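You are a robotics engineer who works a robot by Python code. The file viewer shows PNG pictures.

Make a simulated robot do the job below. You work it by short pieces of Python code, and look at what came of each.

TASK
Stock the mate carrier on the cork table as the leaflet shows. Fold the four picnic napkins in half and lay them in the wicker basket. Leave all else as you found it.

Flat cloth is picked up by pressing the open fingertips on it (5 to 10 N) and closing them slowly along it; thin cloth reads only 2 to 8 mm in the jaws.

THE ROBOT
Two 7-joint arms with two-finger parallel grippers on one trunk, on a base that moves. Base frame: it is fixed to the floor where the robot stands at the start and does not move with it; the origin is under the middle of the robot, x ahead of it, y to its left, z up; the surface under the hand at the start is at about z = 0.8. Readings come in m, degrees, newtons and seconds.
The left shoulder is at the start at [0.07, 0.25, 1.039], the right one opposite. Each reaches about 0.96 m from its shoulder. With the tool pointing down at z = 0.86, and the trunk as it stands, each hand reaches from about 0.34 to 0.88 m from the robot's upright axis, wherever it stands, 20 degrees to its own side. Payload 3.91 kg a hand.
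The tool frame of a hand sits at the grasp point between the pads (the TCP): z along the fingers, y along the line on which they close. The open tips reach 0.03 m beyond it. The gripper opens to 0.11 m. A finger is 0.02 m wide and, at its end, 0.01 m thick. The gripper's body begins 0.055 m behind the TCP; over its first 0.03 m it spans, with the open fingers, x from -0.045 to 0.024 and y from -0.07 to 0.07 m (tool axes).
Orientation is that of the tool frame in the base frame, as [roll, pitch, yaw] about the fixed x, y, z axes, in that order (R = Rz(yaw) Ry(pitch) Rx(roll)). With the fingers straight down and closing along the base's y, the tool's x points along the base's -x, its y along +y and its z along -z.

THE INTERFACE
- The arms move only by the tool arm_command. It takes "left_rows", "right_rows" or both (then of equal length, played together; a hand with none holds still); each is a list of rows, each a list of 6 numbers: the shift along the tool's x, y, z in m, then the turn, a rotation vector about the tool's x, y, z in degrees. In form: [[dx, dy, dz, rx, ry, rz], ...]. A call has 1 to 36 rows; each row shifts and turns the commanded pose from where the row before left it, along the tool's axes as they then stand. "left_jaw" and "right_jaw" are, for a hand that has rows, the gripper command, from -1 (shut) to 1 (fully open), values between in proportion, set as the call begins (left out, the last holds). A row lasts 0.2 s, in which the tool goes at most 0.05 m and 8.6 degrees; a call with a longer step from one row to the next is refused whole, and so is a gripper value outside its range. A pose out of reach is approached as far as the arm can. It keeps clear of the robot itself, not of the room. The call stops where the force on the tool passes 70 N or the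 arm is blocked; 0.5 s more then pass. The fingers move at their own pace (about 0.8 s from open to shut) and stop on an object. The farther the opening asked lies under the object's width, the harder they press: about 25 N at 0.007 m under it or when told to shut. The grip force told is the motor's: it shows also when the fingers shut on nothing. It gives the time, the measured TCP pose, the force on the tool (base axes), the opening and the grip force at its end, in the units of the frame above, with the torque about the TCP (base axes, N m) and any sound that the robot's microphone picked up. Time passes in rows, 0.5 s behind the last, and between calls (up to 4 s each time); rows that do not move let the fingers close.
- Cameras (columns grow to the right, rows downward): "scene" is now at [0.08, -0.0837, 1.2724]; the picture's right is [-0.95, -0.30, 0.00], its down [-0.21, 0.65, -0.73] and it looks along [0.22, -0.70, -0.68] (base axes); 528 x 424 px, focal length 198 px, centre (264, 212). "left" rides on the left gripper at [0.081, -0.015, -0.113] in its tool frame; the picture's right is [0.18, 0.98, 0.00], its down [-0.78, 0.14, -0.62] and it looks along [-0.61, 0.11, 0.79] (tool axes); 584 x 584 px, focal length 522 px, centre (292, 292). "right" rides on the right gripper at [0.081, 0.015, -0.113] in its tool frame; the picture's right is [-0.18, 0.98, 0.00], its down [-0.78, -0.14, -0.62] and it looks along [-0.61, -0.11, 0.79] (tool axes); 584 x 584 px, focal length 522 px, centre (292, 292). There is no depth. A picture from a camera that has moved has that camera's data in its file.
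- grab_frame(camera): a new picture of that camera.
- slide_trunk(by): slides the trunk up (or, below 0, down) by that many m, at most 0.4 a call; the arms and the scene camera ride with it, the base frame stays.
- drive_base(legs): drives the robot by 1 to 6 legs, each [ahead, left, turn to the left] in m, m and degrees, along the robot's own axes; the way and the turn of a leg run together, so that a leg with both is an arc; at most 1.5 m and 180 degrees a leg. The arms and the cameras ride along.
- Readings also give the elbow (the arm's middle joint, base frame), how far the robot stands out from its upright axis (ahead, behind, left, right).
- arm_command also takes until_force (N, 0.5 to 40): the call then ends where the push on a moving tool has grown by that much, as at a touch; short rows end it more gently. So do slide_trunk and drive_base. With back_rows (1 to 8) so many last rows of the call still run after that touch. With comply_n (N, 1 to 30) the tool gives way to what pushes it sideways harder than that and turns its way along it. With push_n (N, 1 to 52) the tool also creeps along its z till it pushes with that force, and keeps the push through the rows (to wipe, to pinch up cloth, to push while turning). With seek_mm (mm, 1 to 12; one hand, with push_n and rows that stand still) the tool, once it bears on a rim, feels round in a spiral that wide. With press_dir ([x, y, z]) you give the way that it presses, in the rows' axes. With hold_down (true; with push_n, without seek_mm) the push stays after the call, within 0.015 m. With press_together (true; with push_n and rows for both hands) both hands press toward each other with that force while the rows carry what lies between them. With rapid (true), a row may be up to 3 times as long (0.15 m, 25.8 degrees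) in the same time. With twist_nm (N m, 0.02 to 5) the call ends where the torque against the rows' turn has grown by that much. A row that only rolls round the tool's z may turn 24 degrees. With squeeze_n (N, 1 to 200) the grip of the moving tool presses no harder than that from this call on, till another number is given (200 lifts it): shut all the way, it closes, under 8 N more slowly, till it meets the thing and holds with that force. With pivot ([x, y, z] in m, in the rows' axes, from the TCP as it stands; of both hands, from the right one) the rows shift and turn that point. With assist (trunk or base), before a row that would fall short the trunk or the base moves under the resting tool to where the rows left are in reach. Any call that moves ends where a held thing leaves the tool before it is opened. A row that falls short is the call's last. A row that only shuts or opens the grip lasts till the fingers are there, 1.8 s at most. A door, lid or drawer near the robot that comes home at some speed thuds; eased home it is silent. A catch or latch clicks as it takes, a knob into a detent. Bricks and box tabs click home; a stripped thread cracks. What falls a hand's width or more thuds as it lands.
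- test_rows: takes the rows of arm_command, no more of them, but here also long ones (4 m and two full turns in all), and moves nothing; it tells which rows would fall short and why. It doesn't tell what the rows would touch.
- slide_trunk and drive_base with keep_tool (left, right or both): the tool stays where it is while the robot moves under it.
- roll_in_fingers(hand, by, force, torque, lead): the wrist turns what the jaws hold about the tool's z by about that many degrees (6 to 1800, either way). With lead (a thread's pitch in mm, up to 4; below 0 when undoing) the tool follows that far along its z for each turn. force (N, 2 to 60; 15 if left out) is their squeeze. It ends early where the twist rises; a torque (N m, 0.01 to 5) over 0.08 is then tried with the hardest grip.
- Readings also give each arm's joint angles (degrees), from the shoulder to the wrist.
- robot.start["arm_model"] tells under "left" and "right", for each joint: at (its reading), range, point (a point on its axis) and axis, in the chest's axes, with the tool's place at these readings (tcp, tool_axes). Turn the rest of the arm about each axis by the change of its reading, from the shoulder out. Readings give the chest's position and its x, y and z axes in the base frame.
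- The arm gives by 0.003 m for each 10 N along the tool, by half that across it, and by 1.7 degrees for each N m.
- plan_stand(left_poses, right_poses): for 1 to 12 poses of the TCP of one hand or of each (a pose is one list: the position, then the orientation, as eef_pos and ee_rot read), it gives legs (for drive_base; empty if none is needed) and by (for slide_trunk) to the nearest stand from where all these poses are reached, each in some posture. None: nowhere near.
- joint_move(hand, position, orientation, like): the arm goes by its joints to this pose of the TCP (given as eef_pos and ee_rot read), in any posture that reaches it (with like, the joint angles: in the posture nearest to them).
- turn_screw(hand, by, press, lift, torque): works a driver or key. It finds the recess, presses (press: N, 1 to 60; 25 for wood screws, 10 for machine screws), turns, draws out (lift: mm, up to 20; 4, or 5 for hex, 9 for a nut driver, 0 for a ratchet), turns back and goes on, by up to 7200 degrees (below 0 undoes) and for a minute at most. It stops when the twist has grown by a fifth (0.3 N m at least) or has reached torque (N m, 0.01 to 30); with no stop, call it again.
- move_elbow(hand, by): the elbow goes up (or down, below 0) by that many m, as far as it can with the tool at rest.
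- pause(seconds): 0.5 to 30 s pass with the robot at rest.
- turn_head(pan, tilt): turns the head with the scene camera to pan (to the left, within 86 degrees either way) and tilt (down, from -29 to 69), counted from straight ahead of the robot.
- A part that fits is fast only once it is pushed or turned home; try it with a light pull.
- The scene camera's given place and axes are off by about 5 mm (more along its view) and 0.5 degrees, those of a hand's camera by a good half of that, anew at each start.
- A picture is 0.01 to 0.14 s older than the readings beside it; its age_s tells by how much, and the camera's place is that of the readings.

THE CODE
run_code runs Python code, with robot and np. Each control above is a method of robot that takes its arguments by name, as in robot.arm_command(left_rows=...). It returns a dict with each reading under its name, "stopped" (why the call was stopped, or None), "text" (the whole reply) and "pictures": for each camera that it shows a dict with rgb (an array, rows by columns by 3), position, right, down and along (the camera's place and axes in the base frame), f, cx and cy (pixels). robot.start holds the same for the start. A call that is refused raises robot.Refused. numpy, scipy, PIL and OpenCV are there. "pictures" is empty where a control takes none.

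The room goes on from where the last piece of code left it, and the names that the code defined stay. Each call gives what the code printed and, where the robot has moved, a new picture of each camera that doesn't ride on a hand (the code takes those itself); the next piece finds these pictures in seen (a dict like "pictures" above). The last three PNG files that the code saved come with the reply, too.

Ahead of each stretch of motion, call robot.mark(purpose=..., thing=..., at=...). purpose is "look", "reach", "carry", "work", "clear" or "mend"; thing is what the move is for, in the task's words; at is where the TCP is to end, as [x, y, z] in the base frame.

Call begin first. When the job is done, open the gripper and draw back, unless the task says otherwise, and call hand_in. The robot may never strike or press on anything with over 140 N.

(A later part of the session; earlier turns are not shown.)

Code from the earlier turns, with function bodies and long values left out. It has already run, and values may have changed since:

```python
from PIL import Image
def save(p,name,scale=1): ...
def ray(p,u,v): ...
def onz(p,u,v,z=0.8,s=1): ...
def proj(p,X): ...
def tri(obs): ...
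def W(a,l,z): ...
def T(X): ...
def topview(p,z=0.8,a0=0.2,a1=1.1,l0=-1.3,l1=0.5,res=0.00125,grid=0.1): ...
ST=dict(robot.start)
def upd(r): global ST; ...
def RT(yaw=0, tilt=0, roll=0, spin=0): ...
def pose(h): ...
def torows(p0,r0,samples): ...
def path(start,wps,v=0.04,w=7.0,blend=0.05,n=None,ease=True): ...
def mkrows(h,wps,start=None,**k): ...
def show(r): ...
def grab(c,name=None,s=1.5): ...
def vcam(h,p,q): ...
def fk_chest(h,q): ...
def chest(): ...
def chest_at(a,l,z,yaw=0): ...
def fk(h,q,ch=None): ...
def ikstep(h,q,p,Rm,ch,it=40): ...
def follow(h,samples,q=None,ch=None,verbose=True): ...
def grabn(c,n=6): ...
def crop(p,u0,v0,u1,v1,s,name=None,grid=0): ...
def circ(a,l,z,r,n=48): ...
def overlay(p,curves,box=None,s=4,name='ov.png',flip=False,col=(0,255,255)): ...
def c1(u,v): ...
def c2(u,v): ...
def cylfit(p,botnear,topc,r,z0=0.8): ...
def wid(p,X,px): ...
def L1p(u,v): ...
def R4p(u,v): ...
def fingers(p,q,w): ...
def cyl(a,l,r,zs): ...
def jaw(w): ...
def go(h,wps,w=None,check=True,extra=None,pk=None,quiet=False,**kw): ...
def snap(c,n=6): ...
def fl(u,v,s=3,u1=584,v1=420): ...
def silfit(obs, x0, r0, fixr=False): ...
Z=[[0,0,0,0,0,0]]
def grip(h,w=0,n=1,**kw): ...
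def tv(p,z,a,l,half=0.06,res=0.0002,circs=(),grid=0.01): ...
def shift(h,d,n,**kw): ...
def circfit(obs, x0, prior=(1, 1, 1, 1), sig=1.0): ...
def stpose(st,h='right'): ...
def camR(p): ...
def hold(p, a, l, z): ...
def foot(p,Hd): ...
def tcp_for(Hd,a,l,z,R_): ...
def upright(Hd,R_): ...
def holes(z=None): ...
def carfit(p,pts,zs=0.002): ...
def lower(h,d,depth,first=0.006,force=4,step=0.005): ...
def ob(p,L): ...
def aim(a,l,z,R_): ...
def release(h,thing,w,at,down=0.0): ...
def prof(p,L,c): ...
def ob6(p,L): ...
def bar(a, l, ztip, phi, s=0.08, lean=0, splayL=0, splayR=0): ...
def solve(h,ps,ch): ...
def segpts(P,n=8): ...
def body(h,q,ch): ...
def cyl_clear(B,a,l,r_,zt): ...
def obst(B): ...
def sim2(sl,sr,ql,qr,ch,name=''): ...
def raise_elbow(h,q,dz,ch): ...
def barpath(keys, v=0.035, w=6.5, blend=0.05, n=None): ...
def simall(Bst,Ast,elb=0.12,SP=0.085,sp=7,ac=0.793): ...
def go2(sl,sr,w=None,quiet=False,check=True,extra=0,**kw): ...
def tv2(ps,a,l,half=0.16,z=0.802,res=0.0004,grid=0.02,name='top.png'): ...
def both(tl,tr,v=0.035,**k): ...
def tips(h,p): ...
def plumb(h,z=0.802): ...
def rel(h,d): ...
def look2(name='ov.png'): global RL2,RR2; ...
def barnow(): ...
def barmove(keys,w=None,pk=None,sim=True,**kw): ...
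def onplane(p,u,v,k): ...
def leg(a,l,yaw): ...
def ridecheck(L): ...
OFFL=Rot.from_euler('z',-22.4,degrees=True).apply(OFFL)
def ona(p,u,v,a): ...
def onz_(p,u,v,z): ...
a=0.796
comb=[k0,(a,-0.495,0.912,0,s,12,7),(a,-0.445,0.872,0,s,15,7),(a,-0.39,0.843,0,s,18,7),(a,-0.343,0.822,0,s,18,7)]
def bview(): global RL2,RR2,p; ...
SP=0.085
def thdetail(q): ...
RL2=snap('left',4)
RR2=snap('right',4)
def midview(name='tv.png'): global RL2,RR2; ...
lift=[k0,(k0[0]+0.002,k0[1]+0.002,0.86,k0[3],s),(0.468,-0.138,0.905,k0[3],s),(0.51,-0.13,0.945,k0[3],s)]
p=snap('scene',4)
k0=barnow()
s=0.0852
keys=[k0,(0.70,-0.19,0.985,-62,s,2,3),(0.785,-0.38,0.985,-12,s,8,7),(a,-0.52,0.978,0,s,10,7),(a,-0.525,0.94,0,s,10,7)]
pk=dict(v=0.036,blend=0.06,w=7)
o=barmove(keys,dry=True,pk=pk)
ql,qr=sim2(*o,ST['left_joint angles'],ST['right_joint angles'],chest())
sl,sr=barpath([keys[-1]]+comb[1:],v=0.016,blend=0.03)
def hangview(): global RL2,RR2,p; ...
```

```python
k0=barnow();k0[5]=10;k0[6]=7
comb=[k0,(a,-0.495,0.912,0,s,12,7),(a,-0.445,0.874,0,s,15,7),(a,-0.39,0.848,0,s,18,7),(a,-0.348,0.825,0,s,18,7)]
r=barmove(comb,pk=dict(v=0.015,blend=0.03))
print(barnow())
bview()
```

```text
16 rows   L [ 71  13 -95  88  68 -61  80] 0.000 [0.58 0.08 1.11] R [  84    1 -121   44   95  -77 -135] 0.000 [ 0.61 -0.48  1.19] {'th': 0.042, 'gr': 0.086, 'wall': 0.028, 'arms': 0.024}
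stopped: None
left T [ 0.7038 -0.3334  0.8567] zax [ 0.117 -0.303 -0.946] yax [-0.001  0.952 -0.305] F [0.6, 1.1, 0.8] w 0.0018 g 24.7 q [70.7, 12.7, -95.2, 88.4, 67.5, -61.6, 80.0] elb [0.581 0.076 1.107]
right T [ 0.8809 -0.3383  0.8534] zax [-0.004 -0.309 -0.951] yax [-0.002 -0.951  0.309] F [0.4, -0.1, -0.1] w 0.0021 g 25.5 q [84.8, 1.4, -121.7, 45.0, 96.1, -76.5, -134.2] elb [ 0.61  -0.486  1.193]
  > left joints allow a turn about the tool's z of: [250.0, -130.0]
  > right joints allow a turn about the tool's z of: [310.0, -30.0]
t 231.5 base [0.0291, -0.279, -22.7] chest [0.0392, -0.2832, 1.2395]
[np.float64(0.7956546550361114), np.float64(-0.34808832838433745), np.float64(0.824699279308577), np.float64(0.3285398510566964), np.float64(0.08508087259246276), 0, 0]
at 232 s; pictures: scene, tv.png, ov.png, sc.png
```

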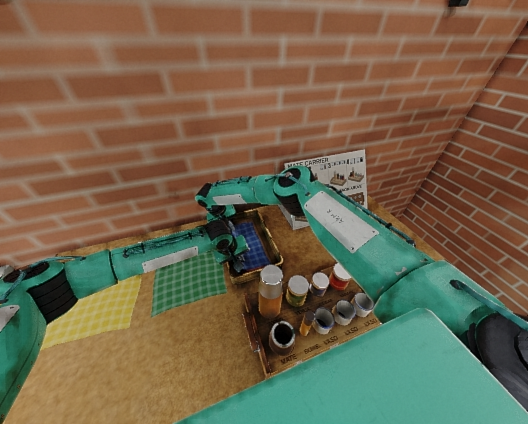

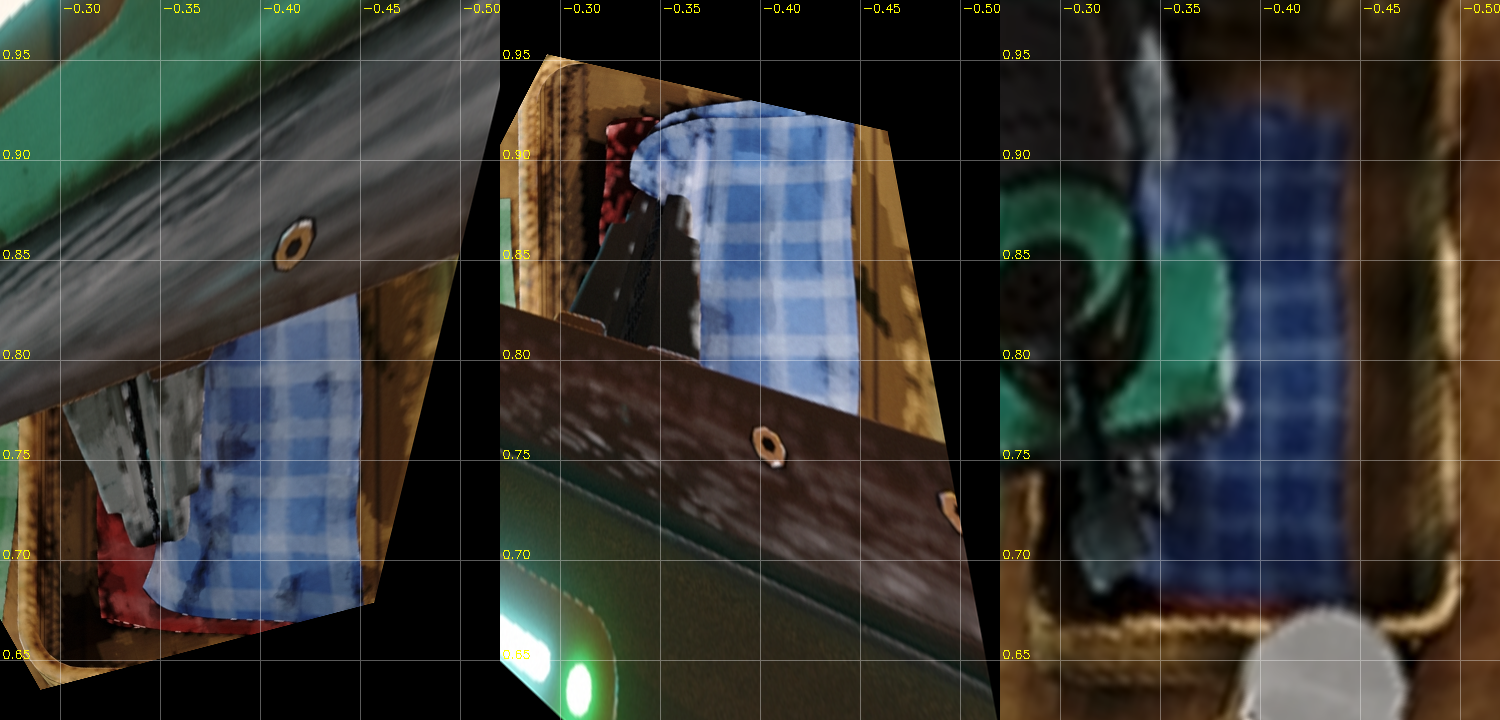

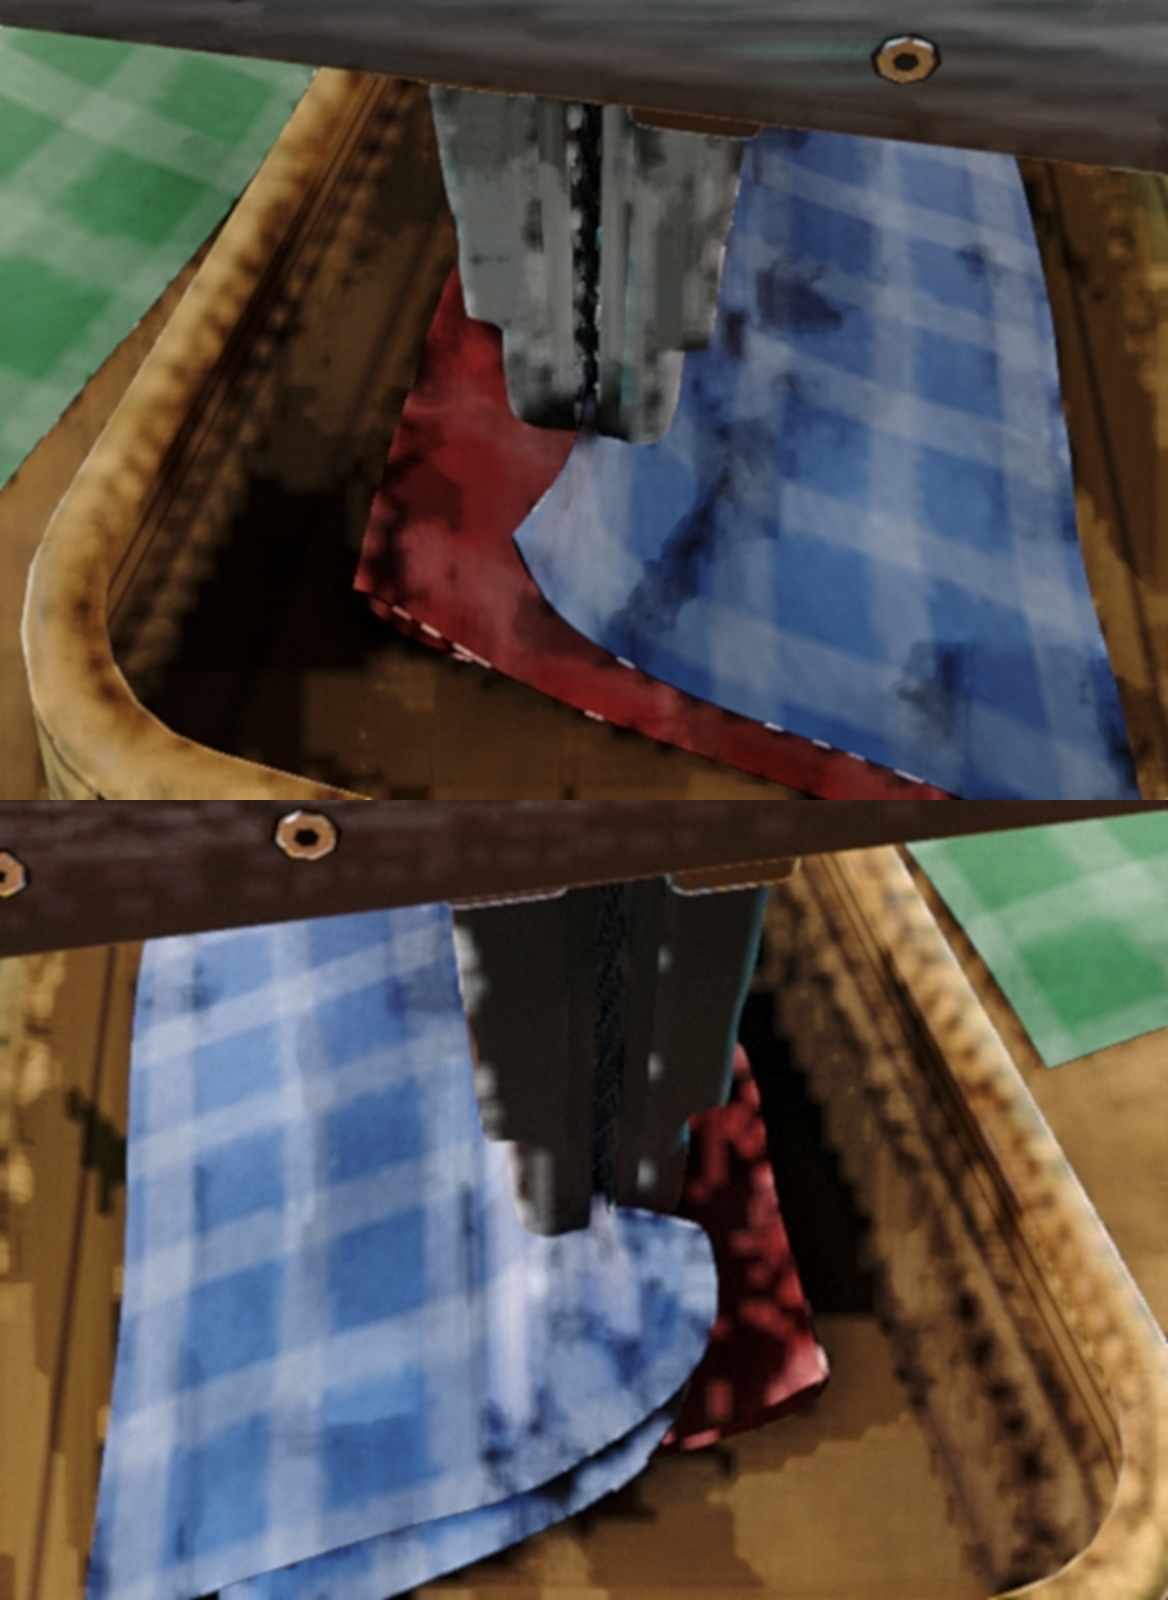

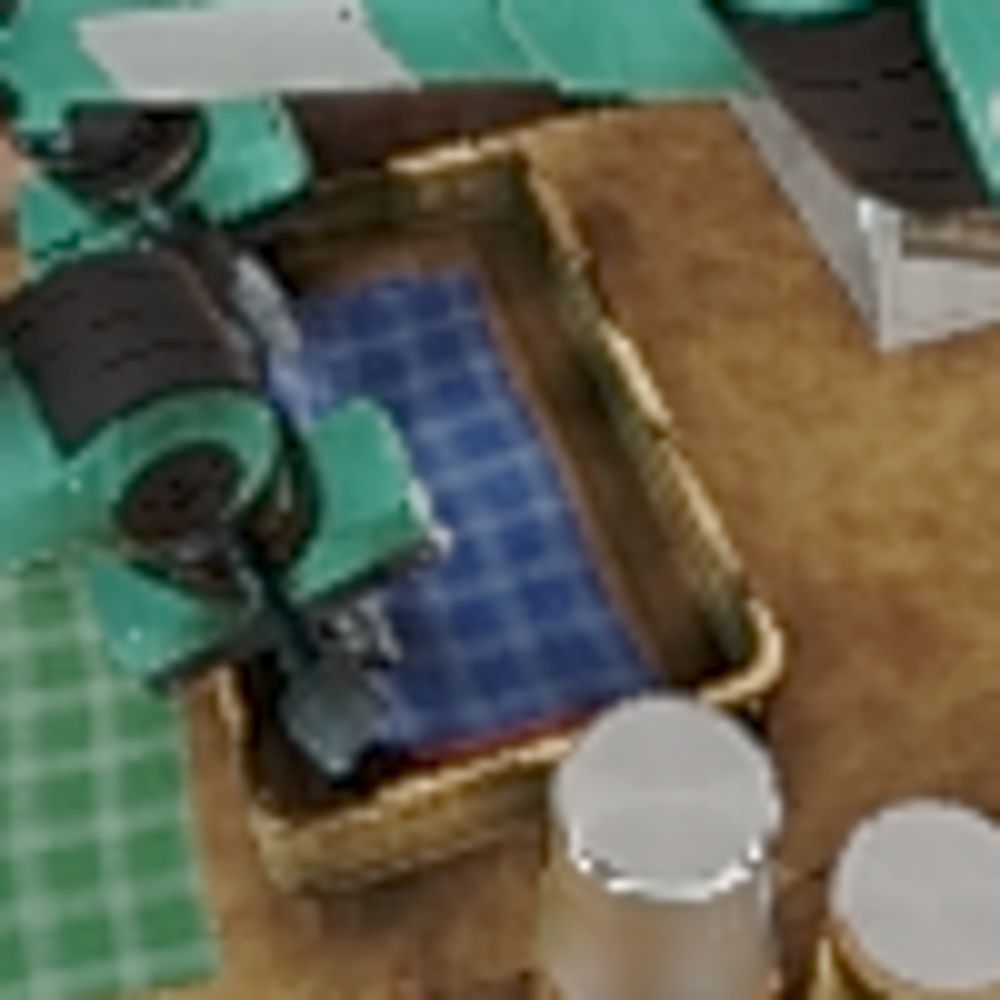

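```python
k0=barnow();k0[5]=18;k0[6]=7
k1=(a-0.001,-0.343,0.819,0,s,18,7)
r=barmove([k0,k1],pk=dict(v=0.015,n=2),sim=False,quiet=True);show(r)
robot.mark(purpose="clear",thing="blue napkin",at=[float(x) for x in W(a-0.01,-0.30,0.96)])
r=upd(robot.arm_command(left_rows=Z*2,right_rows=Z*2,left_jaw=jaw(0.02),right_jaw=jaw(0.02)));show(r)
r=barmove([k1,(a-0.001,-0.333,0.852,0,s,18,7),(a-0.005,-0.315,0.93,-3,s,14,7)],pk=dict(v=0.022,blend=0.03))
bview()
```

```text
stopped: None
left T [ 0.7029 -0.3278  0.8503] zax [ 0.121 -0.315 -0.941] yax [ 0.002  0.948 -0.317] F [0.7, 0.6, 1.0] w 0.0018 g 24.9 q [69.9, 13.7, -95.3, 88.9, 66.8, -60.5, 79.8] elb [0.578 0.082 1.103]
right T [ 0.8809 -0.3339  0.8475] zax [-0.004 -0.309 -0.951] yax [-0.002 -0.951  0.309] F [0.2, 0.1, 0.5] w 0.0021 g 25.3 q [84.0, 0.6, -121.6, 43.8, 95.8, -76.5, -134.4] elb [ 0.609 -0.48   1.188]
  > left joints allow a turn about the tool's z of: [260.0, -130.0]
  > right joints allow a turn about the tool's z of: [310.0, -30.0]
t 232.5 base [0.0291, -0.279, -22.7] chest [0.0395, -0.2831, 1.2395]
stopped: None
left T [ 0.7026 -0.328   0.8505] zax [ 0.121 -0.315 -0.941] yax [ 0.002  0.948 -0.317] F [0.8, 0.9, 0.7] w 0.0198 g 0.1 q [69.9, 13.7, -95.2, 88.9, 66.8, -60.6, 79.8] elb [0.578 0.082 1.103]
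right T [ 0.8807 -0.3345  0.8479] zax [ 0.002 -0.312 -0.95 ] yax [-0.004 -0.95   0.312] F [0.1, 0.0, 0.3] w 0.0201 g 0.0 q [84.2, 0.8, -121.8, 44.4, 95.5, -76.2, -133.8] elb [ 0.609 -0.48   1.189]
  > left joints allow a turn about the tool's z of: [260.0, -130.0]
  > right joints allow a turn about the tool's z of: [310.0, -30.0]
t 233.8 base [0.0291, -0.279, -22.7] chest [0.0394, -0.2832, 1.2395]
8 rows    L [ 80  17 -92  97  76 -72  78] 0.000 [0.59 0.11 1.17] R [  94    4 -118   53  101  -81 -130] 0.000 [ 0.62 -0.5   1.26] {'th': 0.064, 'wall': 0.029, 'arms': 0.046}
stopped: None
left T [ 0.6988 -0.2974  0.9627] zax [ 0.109 -0.245 -0.963] yax [ 0.052  0.969 -0.24 ] F [0.4, 0.5, 0.4] w 0.0198 g 0.1 q [80.7, 17.6, -92.2, 97.9, 76.1, -71.2, 79.0] elb [0.591 0.11  1.176]
right T [ 0.8765 -0.3124  0.9588] zax [-0.013 -0.242 -0.97 ] yax [-0.044 -0.969  0.242] F [0.2, -0.1, -0.1] w 0.0201 g 0.0 q [93.8, 4.5, -116.2, 53.7, 99.6, -82.3, -129.7] elb [ 0.613 -0.506  1.257]
  > left joints allow a turn about the tool's z of: [250.0, -130.0]
  > right joints allow a turn about the tool's z of: [310.0, -40.0]
t 235.9 base [0.0291, -0.279, -22.7] chest [0.0394, -0.283, 1.2388]
at 236 s; pictures: scene, tv.png, ov.png, sc.png
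```

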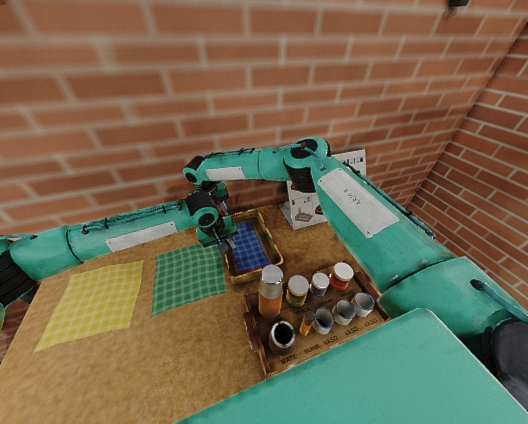

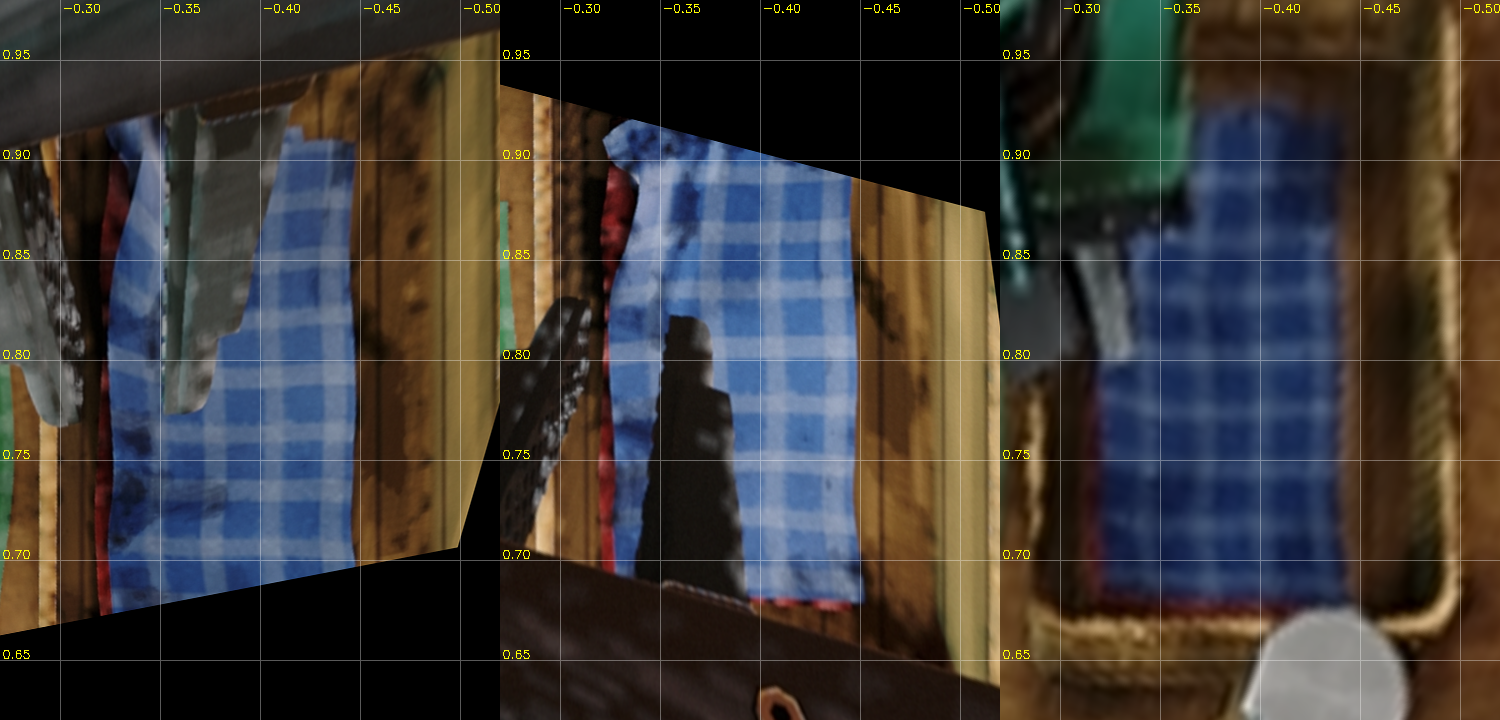

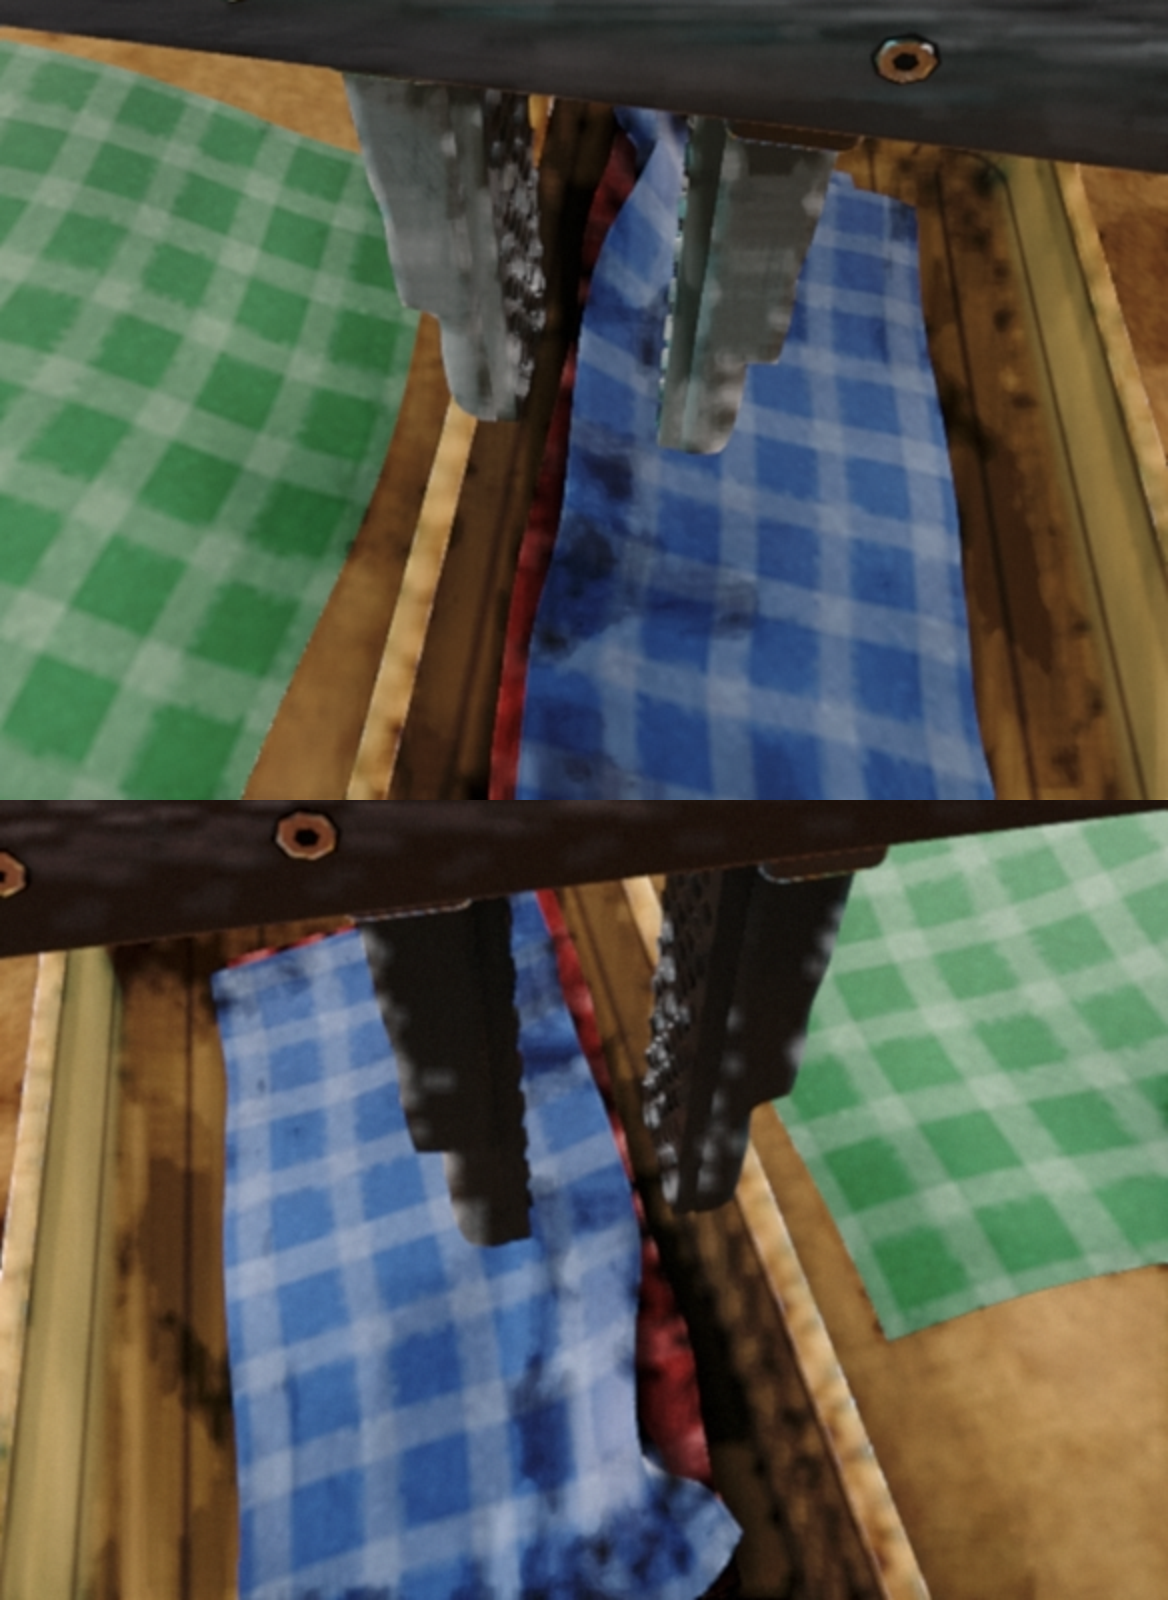

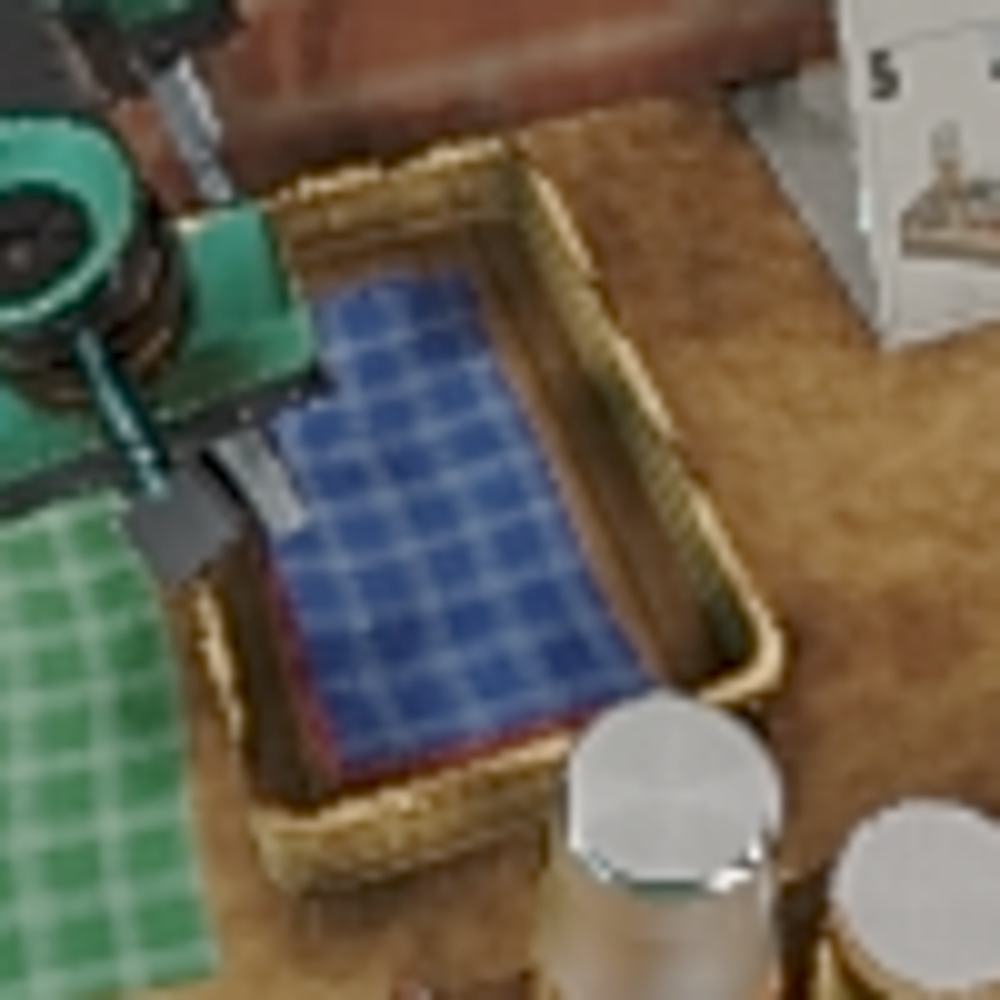

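```python
RL2=snap('left',10);RR2=snap('right',10)
def gam(im,g=0.7): return (255*(np.asarray(im)/255.)**g).astype(np.uint8)
A_=gam(overlay(RL2,[],(190,250,320,380),7,None,flip=True));B_=gam(overlay(RR2,[],(180,0,350,130),7,None,flip=True))
Image.fromarray(np.hstack([A_,B_])).save('ov.png')
print(T(RL2['position']),T(RR2['position']))
```

```text
[ 0.6061 -0.2817  1.0648] [ 0.9586 -0.3037  1.0723]
at 236 s; pictures: none, as the robot has not moved
```

View ov.png

```text
The path ov.png is not an absolute path, it should start with `/`. Maybe you meant /ov.png?
```

```python
import os
Image.fromarray(np.hstack([A_,B_])).save('corner1.png');print(os.getcwd(),A_.shape,B_.shape)
```

```text
/workdir/runs/start0 (910, 910, 3) (910, 1190, 3)
at 236 s; pictures: none, as the robot has not moved
```

View /workdir/runs/start0/corner1.png

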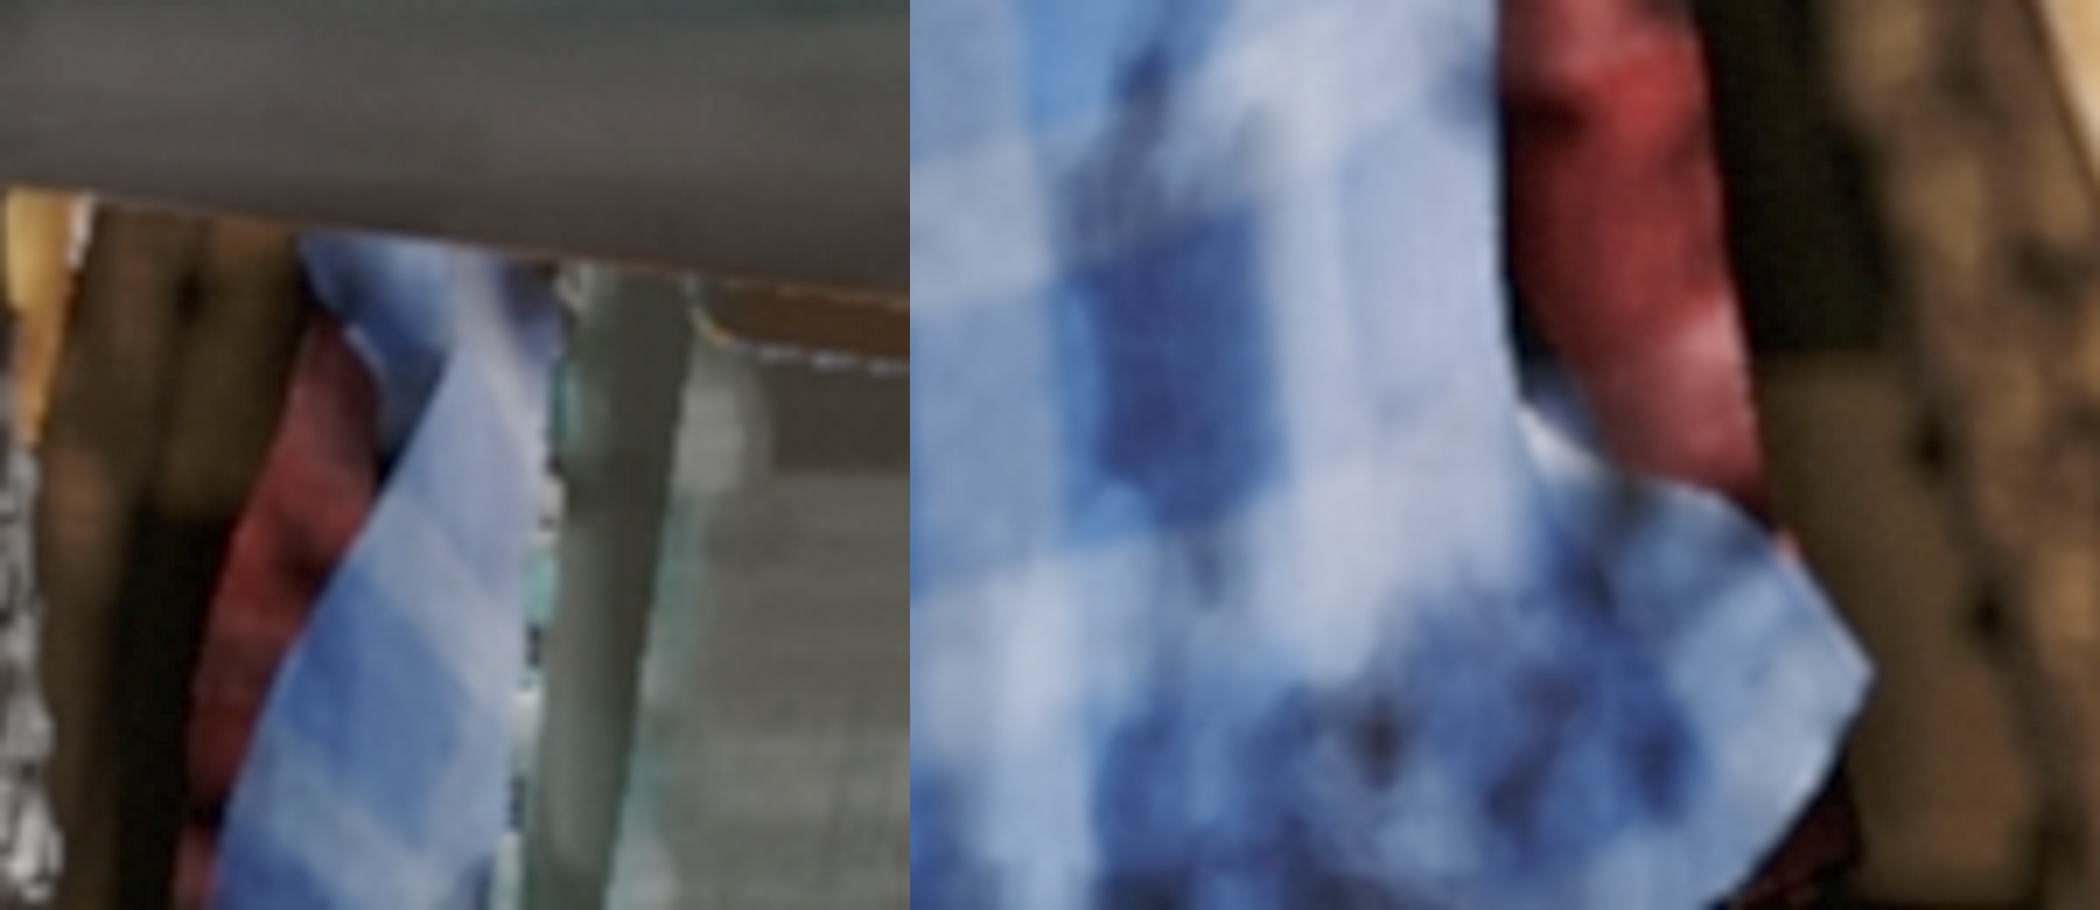

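```python
X,e=tri([(RL2,320-450/7,380-350/7),(RR2,350-610/7,130-405/7)]);print(np.round(T(X),3),e)
# reference: the near right corner region of the flat cloth and the rim
for z in (0.815,0.825,0.835,0.845):
    print(z,np.round(onz_(RL2,320-450/7,380-350/7,z),3),np.round(onz_(RR2,350-610/7,130-405/7,z),3),'tip',np.round(onz_(RL2,320-300/7,380-235/7,z),3),np.round(onz_(RR2,350-962/7,130-675/7,z),3))
```

```text
[ 0.891 -0.338  0.819] [array([0.3, 0. ]), array([ 0.4, -0.1])]
0.815 [ 0.896 -0.339  0.815] [ 0.89  -0.338  0.815] tip [ 0.907 -0.321  0.815] [ 0.912 -0.321  0.815]
0.825 [ 0.885 -0.337  0.825] [ 0.892 -0.337  0.825] tip [ 0.895 -0.32   0.825] [ 0.914 -0.32   0.825]
0.835 [ 0.873 -0.335  0.835] [ 0.895 -0.336  0.835] tip [ 0.883 -0.318  0.835] [ 0.915 -0.319  0.835]
0.845 [ 0.861 -0.332  0.845] [ 0.898 -0.334  0.845] tip [ 0.871 -0.317  0.845] [ 0.917 -0.319  0.845]
at 236 s; pictures: none, as the robot has not moved
```

```python
k0=barnow();k0[5]=14;k0[6]=7
kg=(0.748,-0.150,0.815,-89.5,SP,0,0)
keys=[k0,(0.765,-0.20,0.93,-50,SP,5,3),(0.748,-0.150,0.885,-89.5,SP,0,0),kg]
pk=dict(v=0.034,blend=0.05,w=7.3)
o=barmove(keys,dry=True,pk=pk)
print([np.round(T(x[0]),3) for x in o[1]])
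print(robot.test_rows(left_rows=torows(*pose('left'),o[0]),right_rows=torows(*pose('right'),o[1]))['text'])
```

```text
17 rows   L [  77   35 -102   90   79  -71  -32] 0.000 [0.54 0.23 1.16] R [  89    7 -121   77   97  -59  -22] 0.000 [ 0.61 -0.52  1.22] {'wall': 0.033, 'arms': 0.058}
[array([ 0.875, -0.31 ,  0.959]), array([ 0.872, -0.306,  0.959]), array([ 0.867, -0.3  ,  0.959]), array([ 0.86 , -0.294,  0.959]), array([ 0.852, -0.287,  0.96 ]), array([ 0.843, -0.28 ,  0.96 ]), array([ 0.833, -0.272,  0.96 ]), array([ 0.822, -0.265,  0.958]), array([ 0.81 , -0.261,  0.952]), array([ 0.799, -0.258,  0.945]), array([ 0.786, -0.254,  0.937]), array([ 0.773, -0.249,  0.929]), array([ 0.76 , -0.242,  0.922]), array([ 0.751, -0.236,  0.908]), array([ 0.749, -0.235,  0.88 ]), array([ 0.749, -0.235,  0.856]), array([ 0.749, -0.235,  0.845])]
every row is in reach
at 236 s; pictures: scene
```

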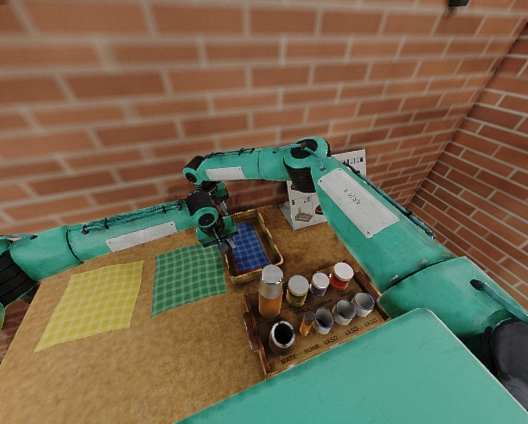

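```python
robot.mark(purpose="reach",thing="green napkin",at=[float(x) for x in W(0.748,-0.15,0.83)])
r=barmove(keys,w=0.05,pk=pk,sim=False)
midview()
p=snap('scene',6);Image.fromarray(gam(crop(p,205,195,305,295,10))).save('sc.png')
```

```text
stopped: None
left T [ 0.7437 -0.0578  0.8488] zax [ 0.004 -0.002 -1.   ] yax [1.    0.01  0.003] F [-0.1, -0.1, 0.4] w 0.0498 g 0.1 q [77.5, 36.0, -101.6, 91.2, 78.6, -71.2, -31.6] elb [0.535 0.227 1.163]
right T [ 0.7488 -0.2342  0.8453] zax [ 0.002 -0.002 -1.   ] yax [-1.    -0.007 -0.002] F [0.1, -0.1, 0.3] w 0.0501 g 0.1 q [90.9, 6.4, -123.8, 77.9, 98.6, -57.3, -21.3] elb [ 0.612 -0.521  1.235]
  > left joints allow a turn about the tool's z of: [140.0, -210.0]
  > right joints allow a turn about the tool's z of: [200.0, -150.0]
t 239.8 base [0.0291, -0.279, -22.7] chest [0.0395, -0.2821, 1.2395]
at 240 s; pictures: scene, tv.png, sc.png
```

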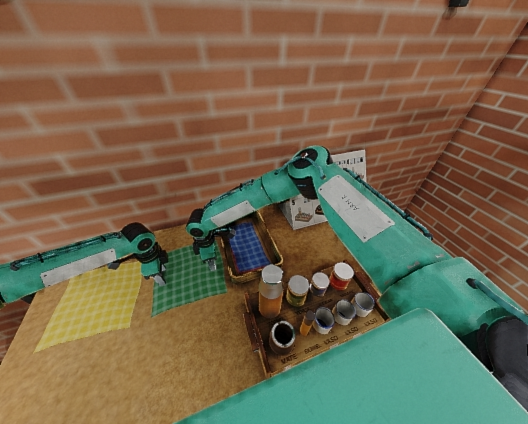

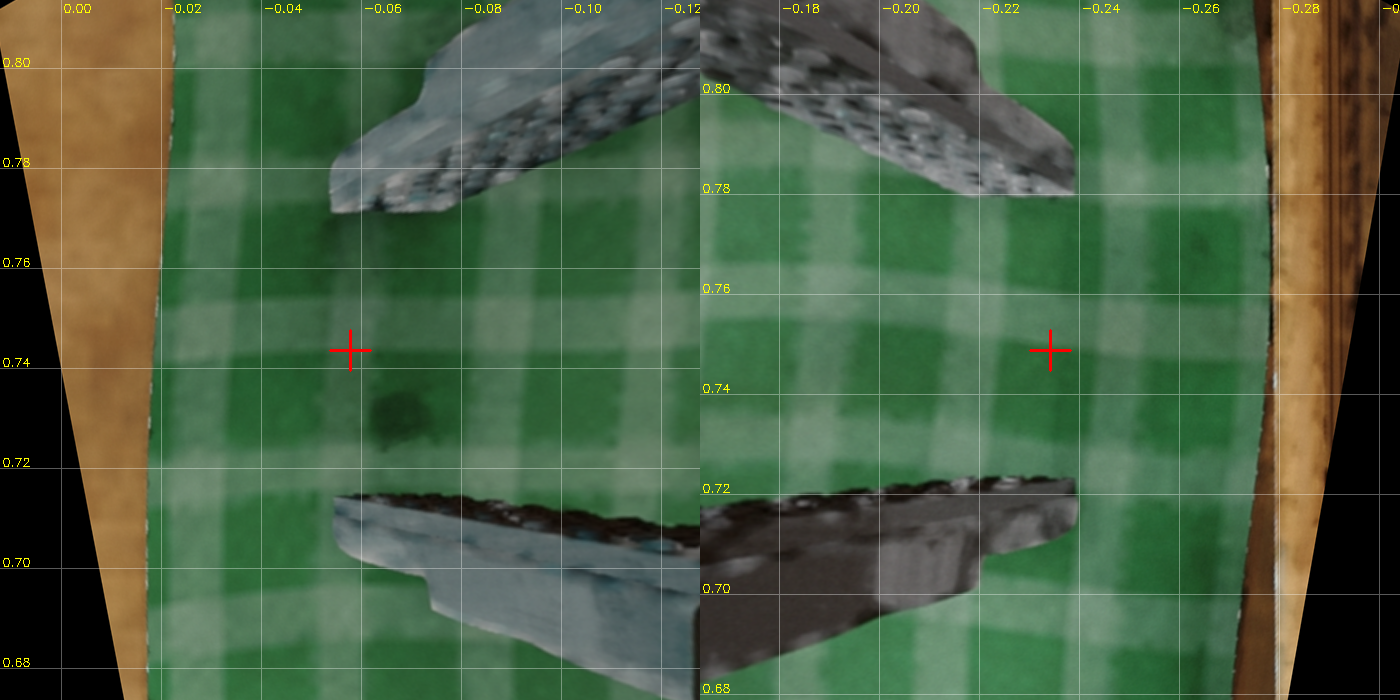

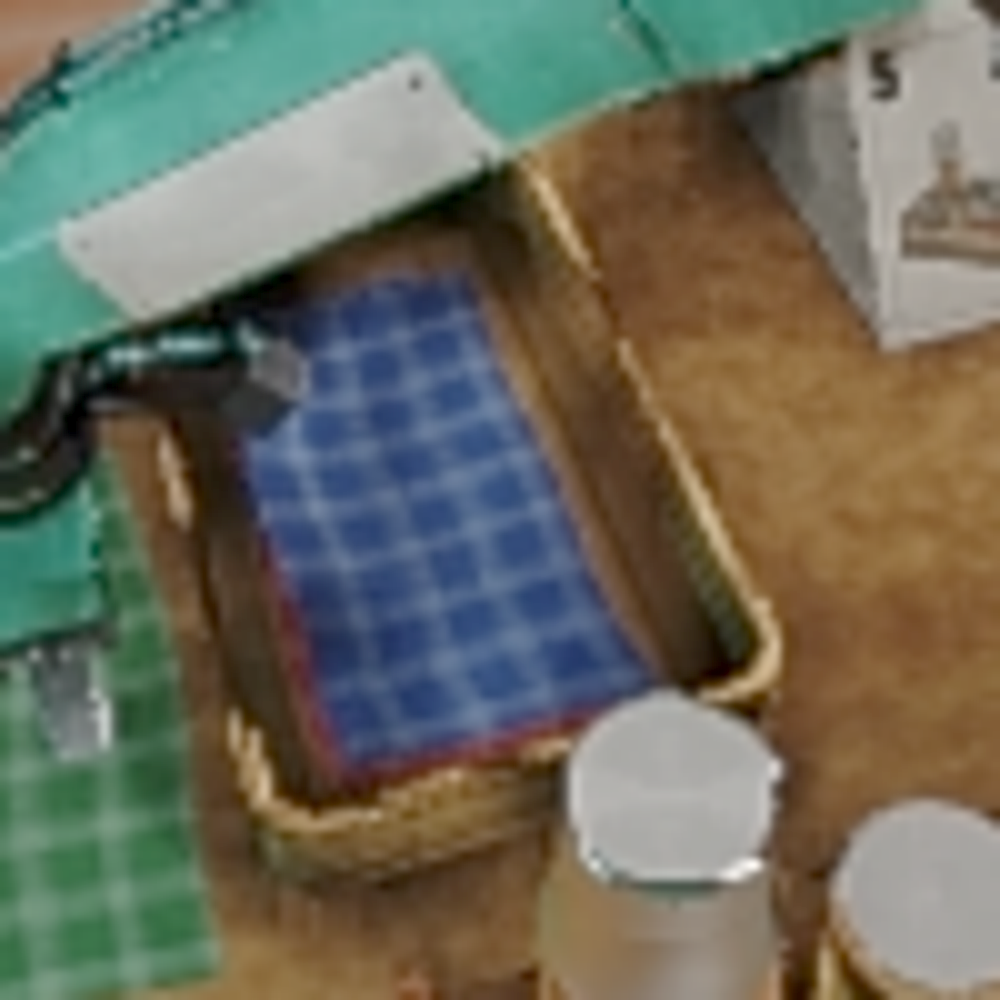

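```python
r=upd(robot.arm_command(left_rows=rel('left',(0.003,0,-0.011))+Z*6,right_rows=rel('right',(0,0,-0.013))+Z*6,push_n=7));show(r)
if min(r['left_mean force'][2],r['right_mean force'][2],r['left_wrist_force'][2],r['right_wrist_force'][2])>4:
    robot.mark(purpose="work",thing="green napkin",at=[float(x) for x in W(0.748,-0.15,0.83)])
    r=upd(robot.arm_command(left_rows=Z*7,right_rows=Z*7,push_n=7,left_jaw=-1,right_jaw=-1,squeeze_n=20));show(r)
look2('ov2.png')
```

```text
stopped: None
left T [ 0.7464 -0.0576  0.8313] zax [ 0.    -0.002 -1.   ] yax [1.    0.009 0.   ] F [0.9, 0.8, 7.6] w 0.0498 g 0.0 q [75.8, 35.0, -101.7, 88.8, 78.0, -70.1, -32.7] elb [0.536 0.221 1.153]
right T [ 0.7491 -0.2342  0.8274] zax [ 0.    -0.002 -1.   ] yax [-1.    -0.007  0.   ] F [-0.1, -0.7, 7.1] w 0.0498 g 0.0 q [88.8, 5.8, -123.9, 75.8, 97.7, -56.8, -22.0] elb [ 0.612 -0.516  1.22 ]
  > left joints allow a turn about the tool's z of: [140.0, -210.0]
  > right joints allow a turn about the tool's z of: [200.0, -150.0]
t 241.4 base [0.0291, -0.279, -22.7] chest [0.038, -0.2814, 1.2394]
stopped: None
left T [ 0.7467 -0.0579  0.8312] zax [ 0.002 -0.002 -1.   ] yax [1.    0.01  0.002] F [0.4, 0.8, 6.7] w 0.0018 g 25.2 q [75.7, 35.1, -101.6, 88.8, 77.8, -70.1, -32.6] elb [0.536 0.221 1.152]
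right T [ 0.7491 -0.2335  0.8274] zax [ 0.002  0.    -1.   ] yax [-1.    -0.005 -0.002] F [-0.5, -0.7, 6.7] w 0.0021 g 20.7 q [88.7, 5.8, -123.8, 75.8, 97.6, -56.8, -21.7] elb [ 0.612 -0.516  1.22 ]
  > left joints allow a turn about the tool's z of: [140.0, -210.0]
  > right joints allow a turn about the tool's z of: [200.0, -150.0]
t 244.4 base [0.0291, -0.279, -22.7] chest [0.0381, -0.2814, 1.2394]
at 244 s; pictures: scene, ov2.png
```

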